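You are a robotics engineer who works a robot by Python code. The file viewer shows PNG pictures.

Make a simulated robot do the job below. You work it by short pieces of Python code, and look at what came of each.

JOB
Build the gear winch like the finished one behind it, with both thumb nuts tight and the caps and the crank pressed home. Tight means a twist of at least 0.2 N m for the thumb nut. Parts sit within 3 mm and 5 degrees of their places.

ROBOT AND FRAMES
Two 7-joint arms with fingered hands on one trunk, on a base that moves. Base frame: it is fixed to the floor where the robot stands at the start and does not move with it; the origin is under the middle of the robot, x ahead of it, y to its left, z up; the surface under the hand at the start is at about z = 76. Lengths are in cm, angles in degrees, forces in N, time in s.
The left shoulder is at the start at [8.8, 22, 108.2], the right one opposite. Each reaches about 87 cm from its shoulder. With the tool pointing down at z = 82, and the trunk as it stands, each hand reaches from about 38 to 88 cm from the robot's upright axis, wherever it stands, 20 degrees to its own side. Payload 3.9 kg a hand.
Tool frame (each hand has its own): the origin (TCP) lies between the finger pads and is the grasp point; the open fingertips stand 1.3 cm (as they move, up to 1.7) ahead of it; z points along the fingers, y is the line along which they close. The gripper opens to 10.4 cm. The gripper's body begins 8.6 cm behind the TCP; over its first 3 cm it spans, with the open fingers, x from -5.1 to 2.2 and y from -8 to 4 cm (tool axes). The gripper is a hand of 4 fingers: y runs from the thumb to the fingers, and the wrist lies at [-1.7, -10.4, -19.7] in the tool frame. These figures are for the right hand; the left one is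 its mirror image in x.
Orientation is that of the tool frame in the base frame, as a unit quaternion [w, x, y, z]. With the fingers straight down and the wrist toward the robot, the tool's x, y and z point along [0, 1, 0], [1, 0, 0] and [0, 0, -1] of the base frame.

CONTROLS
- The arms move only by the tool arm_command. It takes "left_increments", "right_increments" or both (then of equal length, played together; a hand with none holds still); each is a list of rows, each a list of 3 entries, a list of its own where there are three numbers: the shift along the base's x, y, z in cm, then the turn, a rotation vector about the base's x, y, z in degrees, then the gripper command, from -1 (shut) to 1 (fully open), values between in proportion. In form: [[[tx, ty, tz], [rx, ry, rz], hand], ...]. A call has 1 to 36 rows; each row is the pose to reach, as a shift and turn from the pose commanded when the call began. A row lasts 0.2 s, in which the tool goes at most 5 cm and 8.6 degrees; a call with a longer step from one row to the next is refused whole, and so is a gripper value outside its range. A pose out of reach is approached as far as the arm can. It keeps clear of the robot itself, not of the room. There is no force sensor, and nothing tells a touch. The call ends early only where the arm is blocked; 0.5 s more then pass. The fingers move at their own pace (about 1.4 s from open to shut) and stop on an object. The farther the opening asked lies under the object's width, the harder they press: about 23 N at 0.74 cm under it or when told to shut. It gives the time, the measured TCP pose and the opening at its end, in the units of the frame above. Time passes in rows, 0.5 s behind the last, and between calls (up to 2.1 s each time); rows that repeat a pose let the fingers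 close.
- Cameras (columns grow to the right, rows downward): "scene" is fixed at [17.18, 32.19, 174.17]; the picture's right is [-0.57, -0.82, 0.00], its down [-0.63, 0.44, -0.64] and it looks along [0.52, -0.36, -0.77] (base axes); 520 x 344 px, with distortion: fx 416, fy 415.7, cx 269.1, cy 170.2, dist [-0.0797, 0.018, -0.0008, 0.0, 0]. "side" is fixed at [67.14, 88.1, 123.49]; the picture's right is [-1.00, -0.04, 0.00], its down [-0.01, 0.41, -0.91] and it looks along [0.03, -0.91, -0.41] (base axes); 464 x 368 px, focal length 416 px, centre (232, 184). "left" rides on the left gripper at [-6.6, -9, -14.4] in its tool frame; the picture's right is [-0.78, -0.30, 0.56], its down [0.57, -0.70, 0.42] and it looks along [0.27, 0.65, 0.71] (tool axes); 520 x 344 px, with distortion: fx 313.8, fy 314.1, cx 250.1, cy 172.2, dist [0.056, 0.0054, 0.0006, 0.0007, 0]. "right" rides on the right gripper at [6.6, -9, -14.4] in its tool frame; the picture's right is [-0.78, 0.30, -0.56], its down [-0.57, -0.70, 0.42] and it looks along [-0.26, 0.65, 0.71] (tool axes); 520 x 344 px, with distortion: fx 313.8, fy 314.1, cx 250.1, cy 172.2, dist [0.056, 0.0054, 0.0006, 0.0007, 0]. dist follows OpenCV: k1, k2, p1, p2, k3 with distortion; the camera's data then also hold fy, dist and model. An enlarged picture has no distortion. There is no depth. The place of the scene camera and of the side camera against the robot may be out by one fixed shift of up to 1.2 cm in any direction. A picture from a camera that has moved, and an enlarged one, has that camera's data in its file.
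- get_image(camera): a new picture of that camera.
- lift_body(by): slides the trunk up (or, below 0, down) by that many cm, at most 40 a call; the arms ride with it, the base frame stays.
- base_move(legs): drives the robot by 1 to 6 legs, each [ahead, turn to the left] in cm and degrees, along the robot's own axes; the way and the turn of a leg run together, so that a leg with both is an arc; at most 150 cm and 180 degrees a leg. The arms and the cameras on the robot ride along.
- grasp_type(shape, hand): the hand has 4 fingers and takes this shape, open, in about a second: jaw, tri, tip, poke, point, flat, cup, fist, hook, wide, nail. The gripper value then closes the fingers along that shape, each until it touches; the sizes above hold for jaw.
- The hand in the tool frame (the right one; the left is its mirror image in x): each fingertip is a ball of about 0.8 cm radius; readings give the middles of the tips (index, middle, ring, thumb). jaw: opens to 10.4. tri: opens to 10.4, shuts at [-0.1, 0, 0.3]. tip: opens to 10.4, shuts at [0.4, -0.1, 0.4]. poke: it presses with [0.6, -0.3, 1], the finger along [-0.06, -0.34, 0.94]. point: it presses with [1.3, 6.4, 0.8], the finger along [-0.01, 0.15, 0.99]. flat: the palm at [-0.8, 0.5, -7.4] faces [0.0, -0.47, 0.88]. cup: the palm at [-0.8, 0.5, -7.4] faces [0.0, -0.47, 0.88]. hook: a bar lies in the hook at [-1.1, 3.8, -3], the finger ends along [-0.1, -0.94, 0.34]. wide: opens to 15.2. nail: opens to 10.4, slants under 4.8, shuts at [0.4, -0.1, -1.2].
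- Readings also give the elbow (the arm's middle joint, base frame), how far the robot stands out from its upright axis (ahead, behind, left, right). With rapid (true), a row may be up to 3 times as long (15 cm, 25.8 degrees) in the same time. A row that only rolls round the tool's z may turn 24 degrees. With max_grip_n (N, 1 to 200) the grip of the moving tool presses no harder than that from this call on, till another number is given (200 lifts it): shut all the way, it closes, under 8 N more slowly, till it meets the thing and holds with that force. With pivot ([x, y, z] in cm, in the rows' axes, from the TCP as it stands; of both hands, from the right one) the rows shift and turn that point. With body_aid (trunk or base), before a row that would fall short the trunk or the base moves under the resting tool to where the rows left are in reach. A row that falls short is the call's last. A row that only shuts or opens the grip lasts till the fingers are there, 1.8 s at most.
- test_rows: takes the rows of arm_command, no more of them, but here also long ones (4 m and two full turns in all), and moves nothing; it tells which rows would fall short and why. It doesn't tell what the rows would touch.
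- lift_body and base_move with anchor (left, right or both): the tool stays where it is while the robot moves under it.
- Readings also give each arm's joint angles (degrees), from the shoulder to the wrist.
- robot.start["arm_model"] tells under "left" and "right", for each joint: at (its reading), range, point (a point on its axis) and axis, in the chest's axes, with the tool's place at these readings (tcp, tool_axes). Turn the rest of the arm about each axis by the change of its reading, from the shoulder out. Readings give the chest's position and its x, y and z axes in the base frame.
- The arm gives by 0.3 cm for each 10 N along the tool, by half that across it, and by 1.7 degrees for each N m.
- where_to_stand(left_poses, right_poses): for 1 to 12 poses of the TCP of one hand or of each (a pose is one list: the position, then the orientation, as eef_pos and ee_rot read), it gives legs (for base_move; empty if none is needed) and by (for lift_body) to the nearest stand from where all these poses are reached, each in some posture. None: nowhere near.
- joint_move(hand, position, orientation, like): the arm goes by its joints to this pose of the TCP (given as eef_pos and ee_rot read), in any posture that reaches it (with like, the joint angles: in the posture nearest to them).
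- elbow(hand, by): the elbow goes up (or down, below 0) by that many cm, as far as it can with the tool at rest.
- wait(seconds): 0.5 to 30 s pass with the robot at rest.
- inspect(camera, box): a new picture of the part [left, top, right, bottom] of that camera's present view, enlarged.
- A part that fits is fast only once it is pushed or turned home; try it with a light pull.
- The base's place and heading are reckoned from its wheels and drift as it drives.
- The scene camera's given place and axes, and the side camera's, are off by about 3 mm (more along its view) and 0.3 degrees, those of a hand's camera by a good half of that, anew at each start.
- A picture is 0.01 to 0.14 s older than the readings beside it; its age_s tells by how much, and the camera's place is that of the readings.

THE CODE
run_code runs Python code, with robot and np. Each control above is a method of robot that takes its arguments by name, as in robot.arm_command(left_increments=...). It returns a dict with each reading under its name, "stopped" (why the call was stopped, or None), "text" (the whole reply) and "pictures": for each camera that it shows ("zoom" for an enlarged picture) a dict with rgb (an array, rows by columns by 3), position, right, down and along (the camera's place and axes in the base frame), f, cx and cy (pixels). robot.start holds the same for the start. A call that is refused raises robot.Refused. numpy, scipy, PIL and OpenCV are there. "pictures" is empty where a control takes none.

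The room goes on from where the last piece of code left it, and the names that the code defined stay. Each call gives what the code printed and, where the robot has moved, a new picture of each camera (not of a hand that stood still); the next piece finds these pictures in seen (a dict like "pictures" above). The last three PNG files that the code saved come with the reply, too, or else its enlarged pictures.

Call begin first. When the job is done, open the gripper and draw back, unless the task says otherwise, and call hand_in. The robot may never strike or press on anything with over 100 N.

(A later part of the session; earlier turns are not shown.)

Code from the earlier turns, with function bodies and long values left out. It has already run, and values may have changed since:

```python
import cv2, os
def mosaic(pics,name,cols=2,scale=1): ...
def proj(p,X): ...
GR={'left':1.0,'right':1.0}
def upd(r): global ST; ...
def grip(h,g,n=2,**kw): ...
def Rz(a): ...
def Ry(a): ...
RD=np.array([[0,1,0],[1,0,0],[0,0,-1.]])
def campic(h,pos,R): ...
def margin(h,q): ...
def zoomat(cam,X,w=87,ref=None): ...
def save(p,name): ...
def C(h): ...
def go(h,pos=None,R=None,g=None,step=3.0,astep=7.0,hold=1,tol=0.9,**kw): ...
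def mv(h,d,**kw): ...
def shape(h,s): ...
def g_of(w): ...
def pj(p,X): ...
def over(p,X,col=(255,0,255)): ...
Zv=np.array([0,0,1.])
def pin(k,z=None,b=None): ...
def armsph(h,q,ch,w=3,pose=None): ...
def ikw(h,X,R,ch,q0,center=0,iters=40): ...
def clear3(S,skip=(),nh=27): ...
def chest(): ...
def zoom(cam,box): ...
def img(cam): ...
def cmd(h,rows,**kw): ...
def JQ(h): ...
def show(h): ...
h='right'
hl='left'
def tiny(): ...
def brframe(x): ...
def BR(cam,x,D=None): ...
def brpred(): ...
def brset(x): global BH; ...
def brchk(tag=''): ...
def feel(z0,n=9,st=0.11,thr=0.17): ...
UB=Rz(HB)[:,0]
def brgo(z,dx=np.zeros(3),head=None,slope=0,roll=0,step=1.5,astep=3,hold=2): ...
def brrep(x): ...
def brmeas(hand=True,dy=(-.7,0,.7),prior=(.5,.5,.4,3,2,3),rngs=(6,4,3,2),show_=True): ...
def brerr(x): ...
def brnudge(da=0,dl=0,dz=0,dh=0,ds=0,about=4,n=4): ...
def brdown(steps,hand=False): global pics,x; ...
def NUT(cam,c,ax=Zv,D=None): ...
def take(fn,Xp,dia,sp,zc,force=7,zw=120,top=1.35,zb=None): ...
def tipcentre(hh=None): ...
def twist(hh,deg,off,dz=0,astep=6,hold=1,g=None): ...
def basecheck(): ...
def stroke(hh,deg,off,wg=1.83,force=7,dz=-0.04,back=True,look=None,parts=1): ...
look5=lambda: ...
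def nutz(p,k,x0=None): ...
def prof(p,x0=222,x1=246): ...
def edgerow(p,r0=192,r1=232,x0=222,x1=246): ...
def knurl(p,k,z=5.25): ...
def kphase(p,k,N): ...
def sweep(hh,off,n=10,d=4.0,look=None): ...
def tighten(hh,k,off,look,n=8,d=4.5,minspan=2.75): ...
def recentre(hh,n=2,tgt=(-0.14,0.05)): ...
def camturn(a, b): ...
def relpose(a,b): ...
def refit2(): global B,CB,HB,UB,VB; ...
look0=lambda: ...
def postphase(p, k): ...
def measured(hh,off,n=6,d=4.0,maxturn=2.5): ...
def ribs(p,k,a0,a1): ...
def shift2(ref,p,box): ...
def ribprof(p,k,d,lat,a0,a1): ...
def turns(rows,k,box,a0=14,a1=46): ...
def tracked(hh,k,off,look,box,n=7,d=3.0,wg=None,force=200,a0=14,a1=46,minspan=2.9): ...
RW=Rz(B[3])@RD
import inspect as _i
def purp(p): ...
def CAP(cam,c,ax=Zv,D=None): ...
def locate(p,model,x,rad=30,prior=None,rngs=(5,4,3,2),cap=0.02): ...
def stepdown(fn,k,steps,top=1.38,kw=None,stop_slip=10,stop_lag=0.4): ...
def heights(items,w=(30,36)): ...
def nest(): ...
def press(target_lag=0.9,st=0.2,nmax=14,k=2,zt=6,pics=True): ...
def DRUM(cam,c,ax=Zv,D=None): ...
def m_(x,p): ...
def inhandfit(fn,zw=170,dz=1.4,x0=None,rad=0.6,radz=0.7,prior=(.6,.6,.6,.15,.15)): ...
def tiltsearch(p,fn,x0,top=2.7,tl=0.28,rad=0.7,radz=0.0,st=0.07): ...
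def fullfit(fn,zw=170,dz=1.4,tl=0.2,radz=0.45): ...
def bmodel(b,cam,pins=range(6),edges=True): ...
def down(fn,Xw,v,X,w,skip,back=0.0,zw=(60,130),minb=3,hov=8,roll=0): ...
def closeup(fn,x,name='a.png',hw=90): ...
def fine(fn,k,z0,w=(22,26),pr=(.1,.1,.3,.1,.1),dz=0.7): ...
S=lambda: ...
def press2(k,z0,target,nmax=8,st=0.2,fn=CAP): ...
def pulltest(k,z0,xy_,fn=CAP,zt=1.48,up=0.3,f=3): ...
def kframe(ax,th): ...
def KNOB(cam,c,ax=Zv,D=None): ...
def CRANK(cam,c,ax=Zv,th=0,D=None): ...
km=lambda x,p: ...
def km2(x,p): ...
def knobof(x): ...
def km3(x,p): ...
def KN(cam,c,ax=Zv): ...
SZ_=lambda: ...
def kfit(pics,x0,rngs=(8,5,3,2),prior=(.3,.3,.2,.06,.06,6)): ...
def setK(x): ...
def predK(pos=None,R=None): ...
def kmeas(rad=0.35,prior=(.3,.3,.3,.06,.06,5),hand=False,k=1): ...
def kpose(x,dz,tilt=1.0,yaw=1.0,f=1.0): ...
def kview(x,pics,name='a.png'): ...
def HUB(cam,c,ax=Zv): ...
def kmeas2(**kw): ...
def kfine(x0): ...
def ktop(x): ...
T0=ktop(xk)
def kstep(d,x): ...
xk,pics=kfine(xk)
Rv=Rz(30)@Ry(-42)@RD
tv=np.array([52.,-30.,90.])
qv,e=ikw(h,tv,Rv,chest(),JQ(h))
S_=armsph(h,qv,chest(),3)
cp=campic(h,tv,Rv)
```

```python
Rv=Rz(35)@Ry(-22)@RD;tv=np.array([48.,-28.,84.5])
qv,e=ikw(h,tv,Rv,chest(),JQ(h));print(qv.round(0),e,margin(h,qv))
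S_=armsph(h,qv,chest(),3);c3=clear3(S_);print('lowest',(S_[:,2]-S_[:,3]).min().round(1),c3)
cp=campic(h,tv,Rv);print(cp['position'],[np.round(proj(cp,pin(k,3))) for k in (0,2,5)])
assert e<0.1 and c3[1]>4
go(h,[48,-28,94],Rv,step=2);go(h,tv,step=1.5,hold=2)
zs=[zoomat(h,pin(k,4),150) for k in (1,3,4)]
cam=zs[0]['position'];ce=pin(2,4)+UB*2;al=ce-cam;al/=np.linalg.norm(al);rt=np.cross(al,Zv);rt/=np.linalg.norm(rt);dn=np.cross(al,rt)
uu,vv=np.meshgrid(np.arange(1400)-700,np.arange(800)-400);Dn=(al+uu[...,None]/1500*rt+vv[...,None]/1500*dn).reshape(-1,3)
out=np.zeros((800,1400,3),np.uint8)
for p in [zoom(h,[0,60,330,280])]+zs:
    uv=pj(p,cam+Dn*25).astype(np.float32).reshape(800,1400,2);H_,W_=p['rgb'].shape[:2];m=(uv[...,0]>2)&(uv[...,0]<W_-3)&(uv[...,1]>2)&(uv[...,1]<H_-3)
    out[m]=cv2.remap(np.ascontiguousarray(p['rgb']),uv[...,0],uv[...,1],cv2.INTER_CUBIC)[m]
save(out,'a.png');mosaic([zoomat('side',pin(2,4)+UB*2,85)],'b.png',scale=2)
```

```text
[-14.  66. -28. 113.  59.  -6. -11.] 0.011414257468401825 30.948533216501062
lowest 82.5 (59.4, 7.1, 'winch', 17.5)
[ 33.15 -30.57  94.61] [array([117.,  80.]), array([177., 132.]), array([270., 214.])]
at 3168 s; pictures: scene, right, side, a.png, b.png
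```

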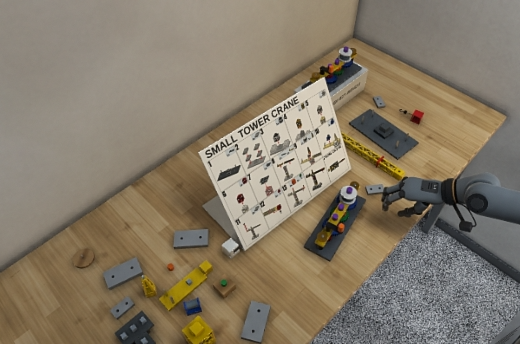

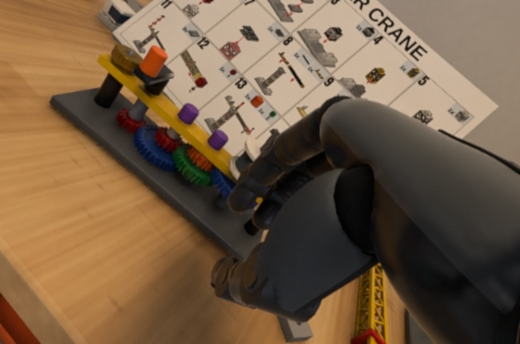

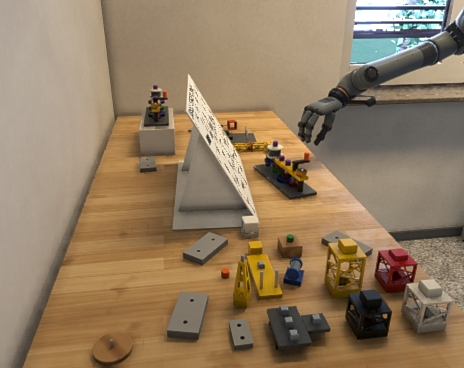

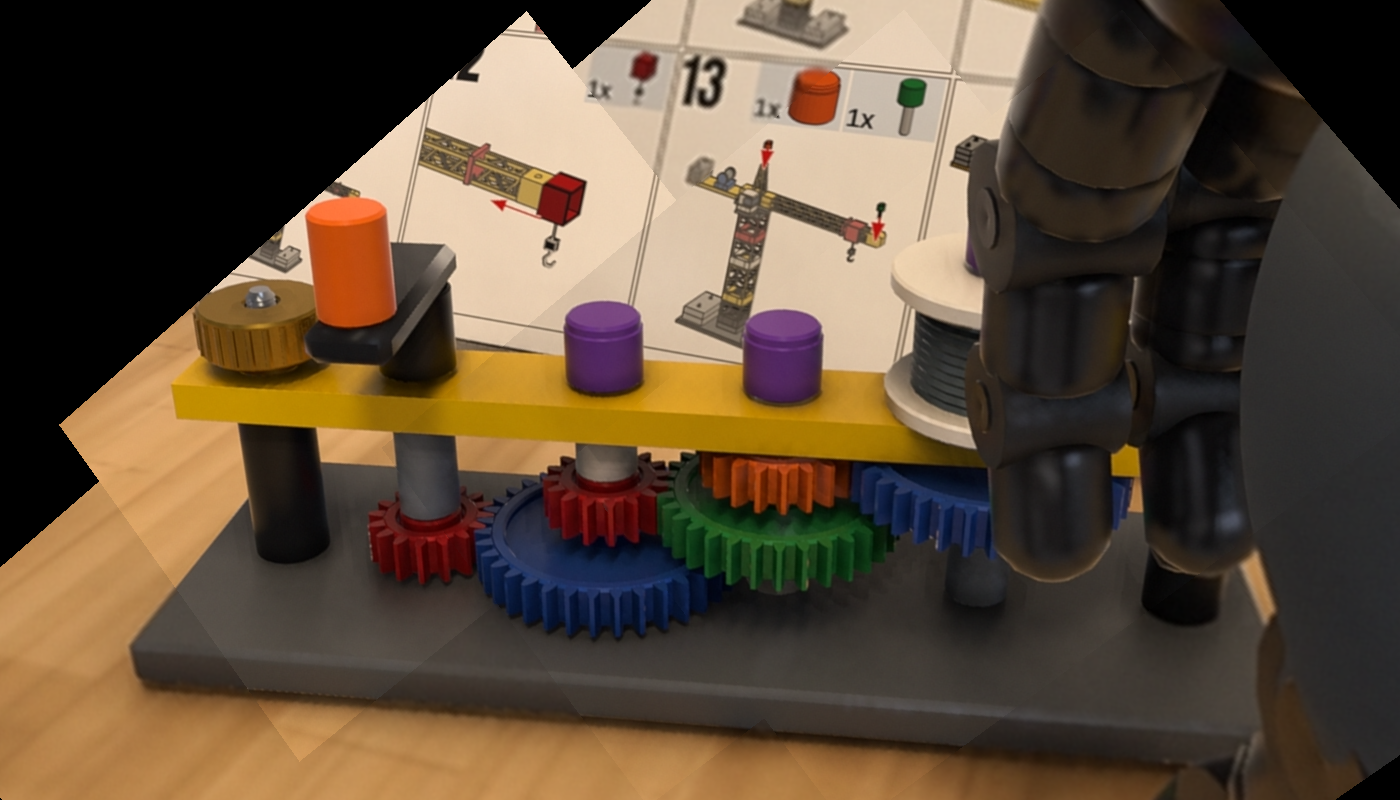

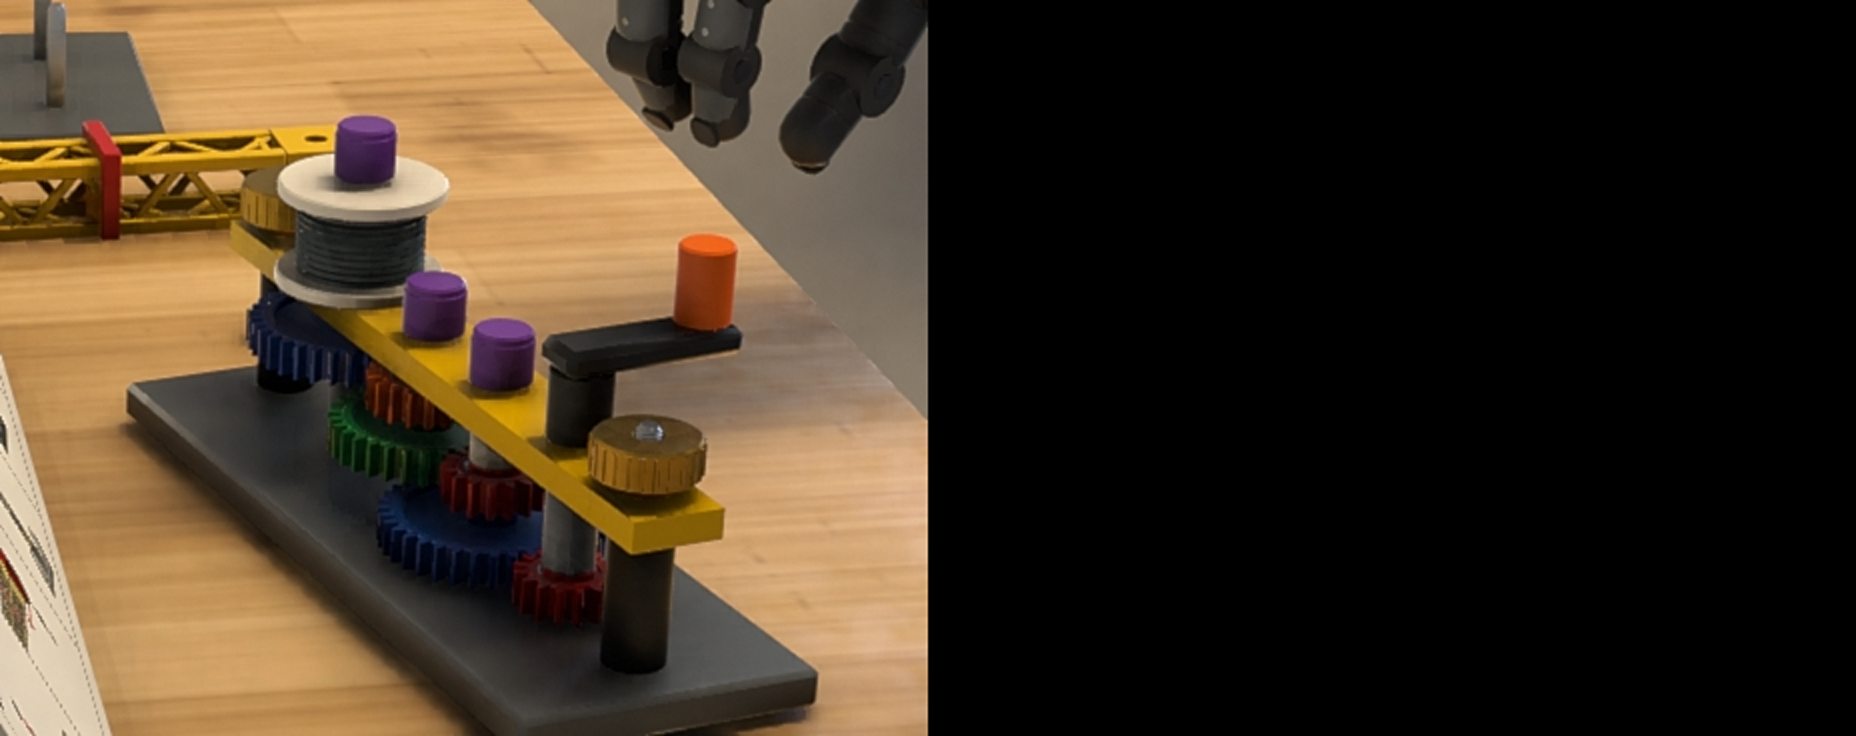

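```python
go(h,[48,-28,96],step=2);go(h,[46,-32,106],RW,g=1.0);grip(h,1.0,6)
upd(robot.wait(seconds=5))
heights([(CAP,2,4.39),(CAP,3,4.39),(CAP,4,7.25)]);heights([(NUT,0,4.39),(NUT,5,4.39)],w=(36,42));heights([(DRUM,4,4.39)],w=(50,55));xk,pics=kfine(xk)
s0=robot.start['pictures'];a_,b_=img('scene'),img('side')
mosaic([s0['scene'],a_,s0['side'],b_],'a.png',cols=2,scale=1.5)
show(h);show(hl);print(GR)
```

```text
2 height 4.464 [-0.03  0.  ] [0.5 0.2] [66, 66]
3 height 4.459 [-0.01  0.01] [0.2 0.2] [65, 68]
4 height 7.292 [-0.01  0.04] [0.1 0.3] [65, 59]
0 height 4.36 [-0.02 -0.06] [0.2 1.6] [71, 74]
5 height 4.344 [-0.01  0.06] [0.  0.1] [26, 58]
4 height 4.465 [0.02 0.01] [-0.3  0.6] [86, 94]
height 4.441 [-0.04  0.12] tilt [ 0.7 -2.3] dir 0.9 [72, 140]
right [ 45.94 -32.02 105.93] nt [ 39.17 -40.02] open 9.99 J [-23, 71, 16, 138, 65, -61, 15]
left [ 31.49  49.19 112.06] nt [40.11 42.46] open 0.02 J [-36, 47, 51, 141, 65, -89, 26]
{'left': 1.0, 'right': 1.0}
at 3177 s; pictures: scene, right, side, a.png
```

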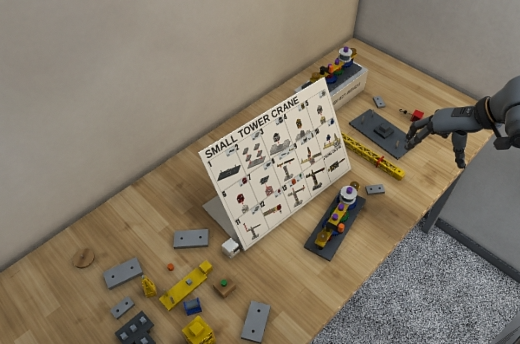

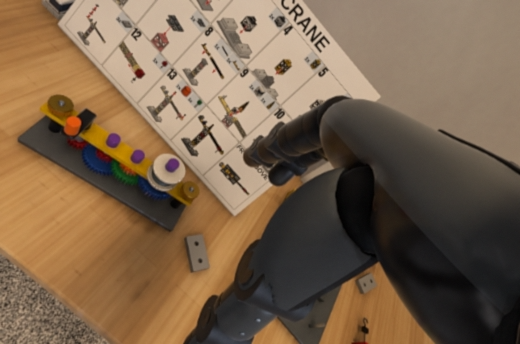

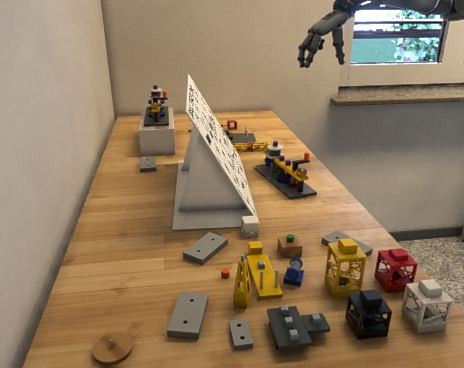

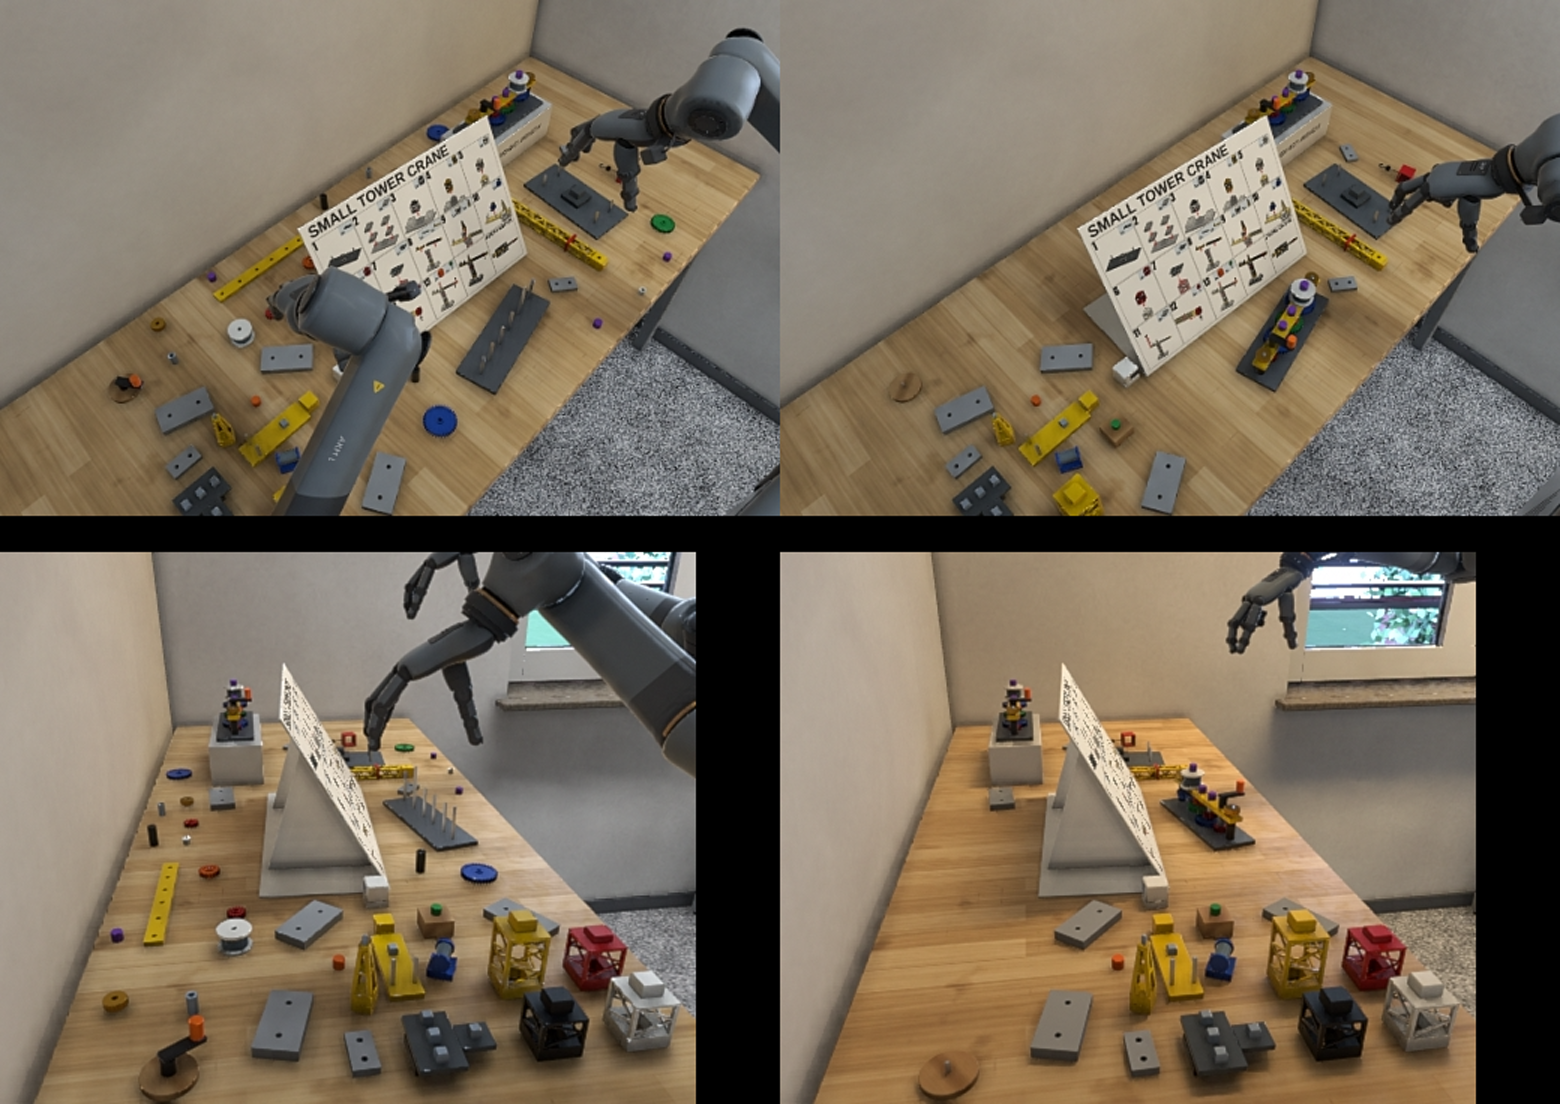

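```python
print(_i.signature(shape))
r=upd(robot.grasp_type(shape='jaw',hand='left'));show(hl);show(h)
save(zoomat('scene',pin(2,4)+UB*2,120),'a.png')
```

```text
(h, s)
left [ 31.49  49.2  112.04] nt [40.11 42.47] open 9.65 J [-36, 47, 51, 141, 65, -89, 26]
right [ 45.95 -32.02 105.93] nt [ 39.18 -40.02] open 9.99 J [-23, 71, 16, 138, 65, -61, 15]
at 3178 s; pictures: scene, left, side, a.png
```

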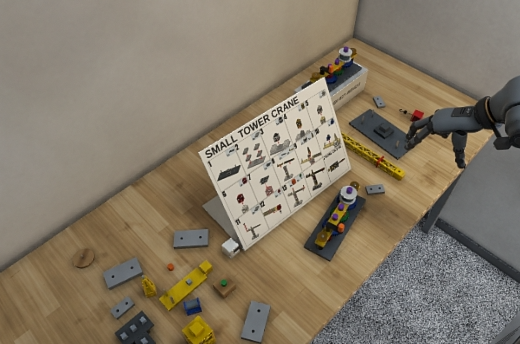

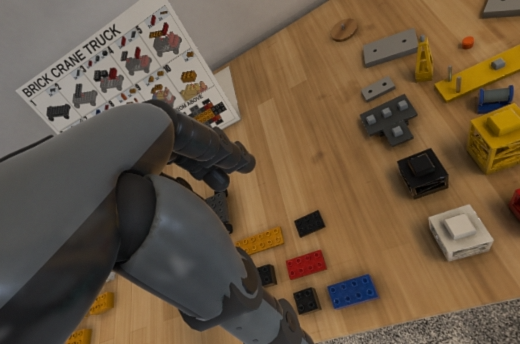

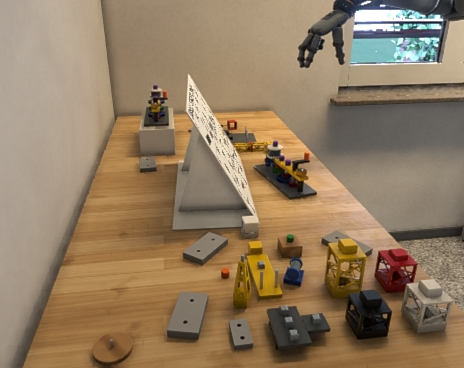

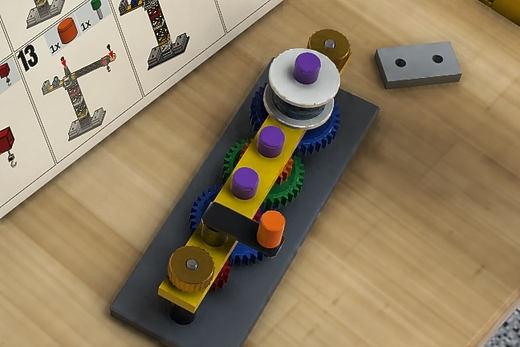

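Request:
hand_in()

```text
Handed in.
```

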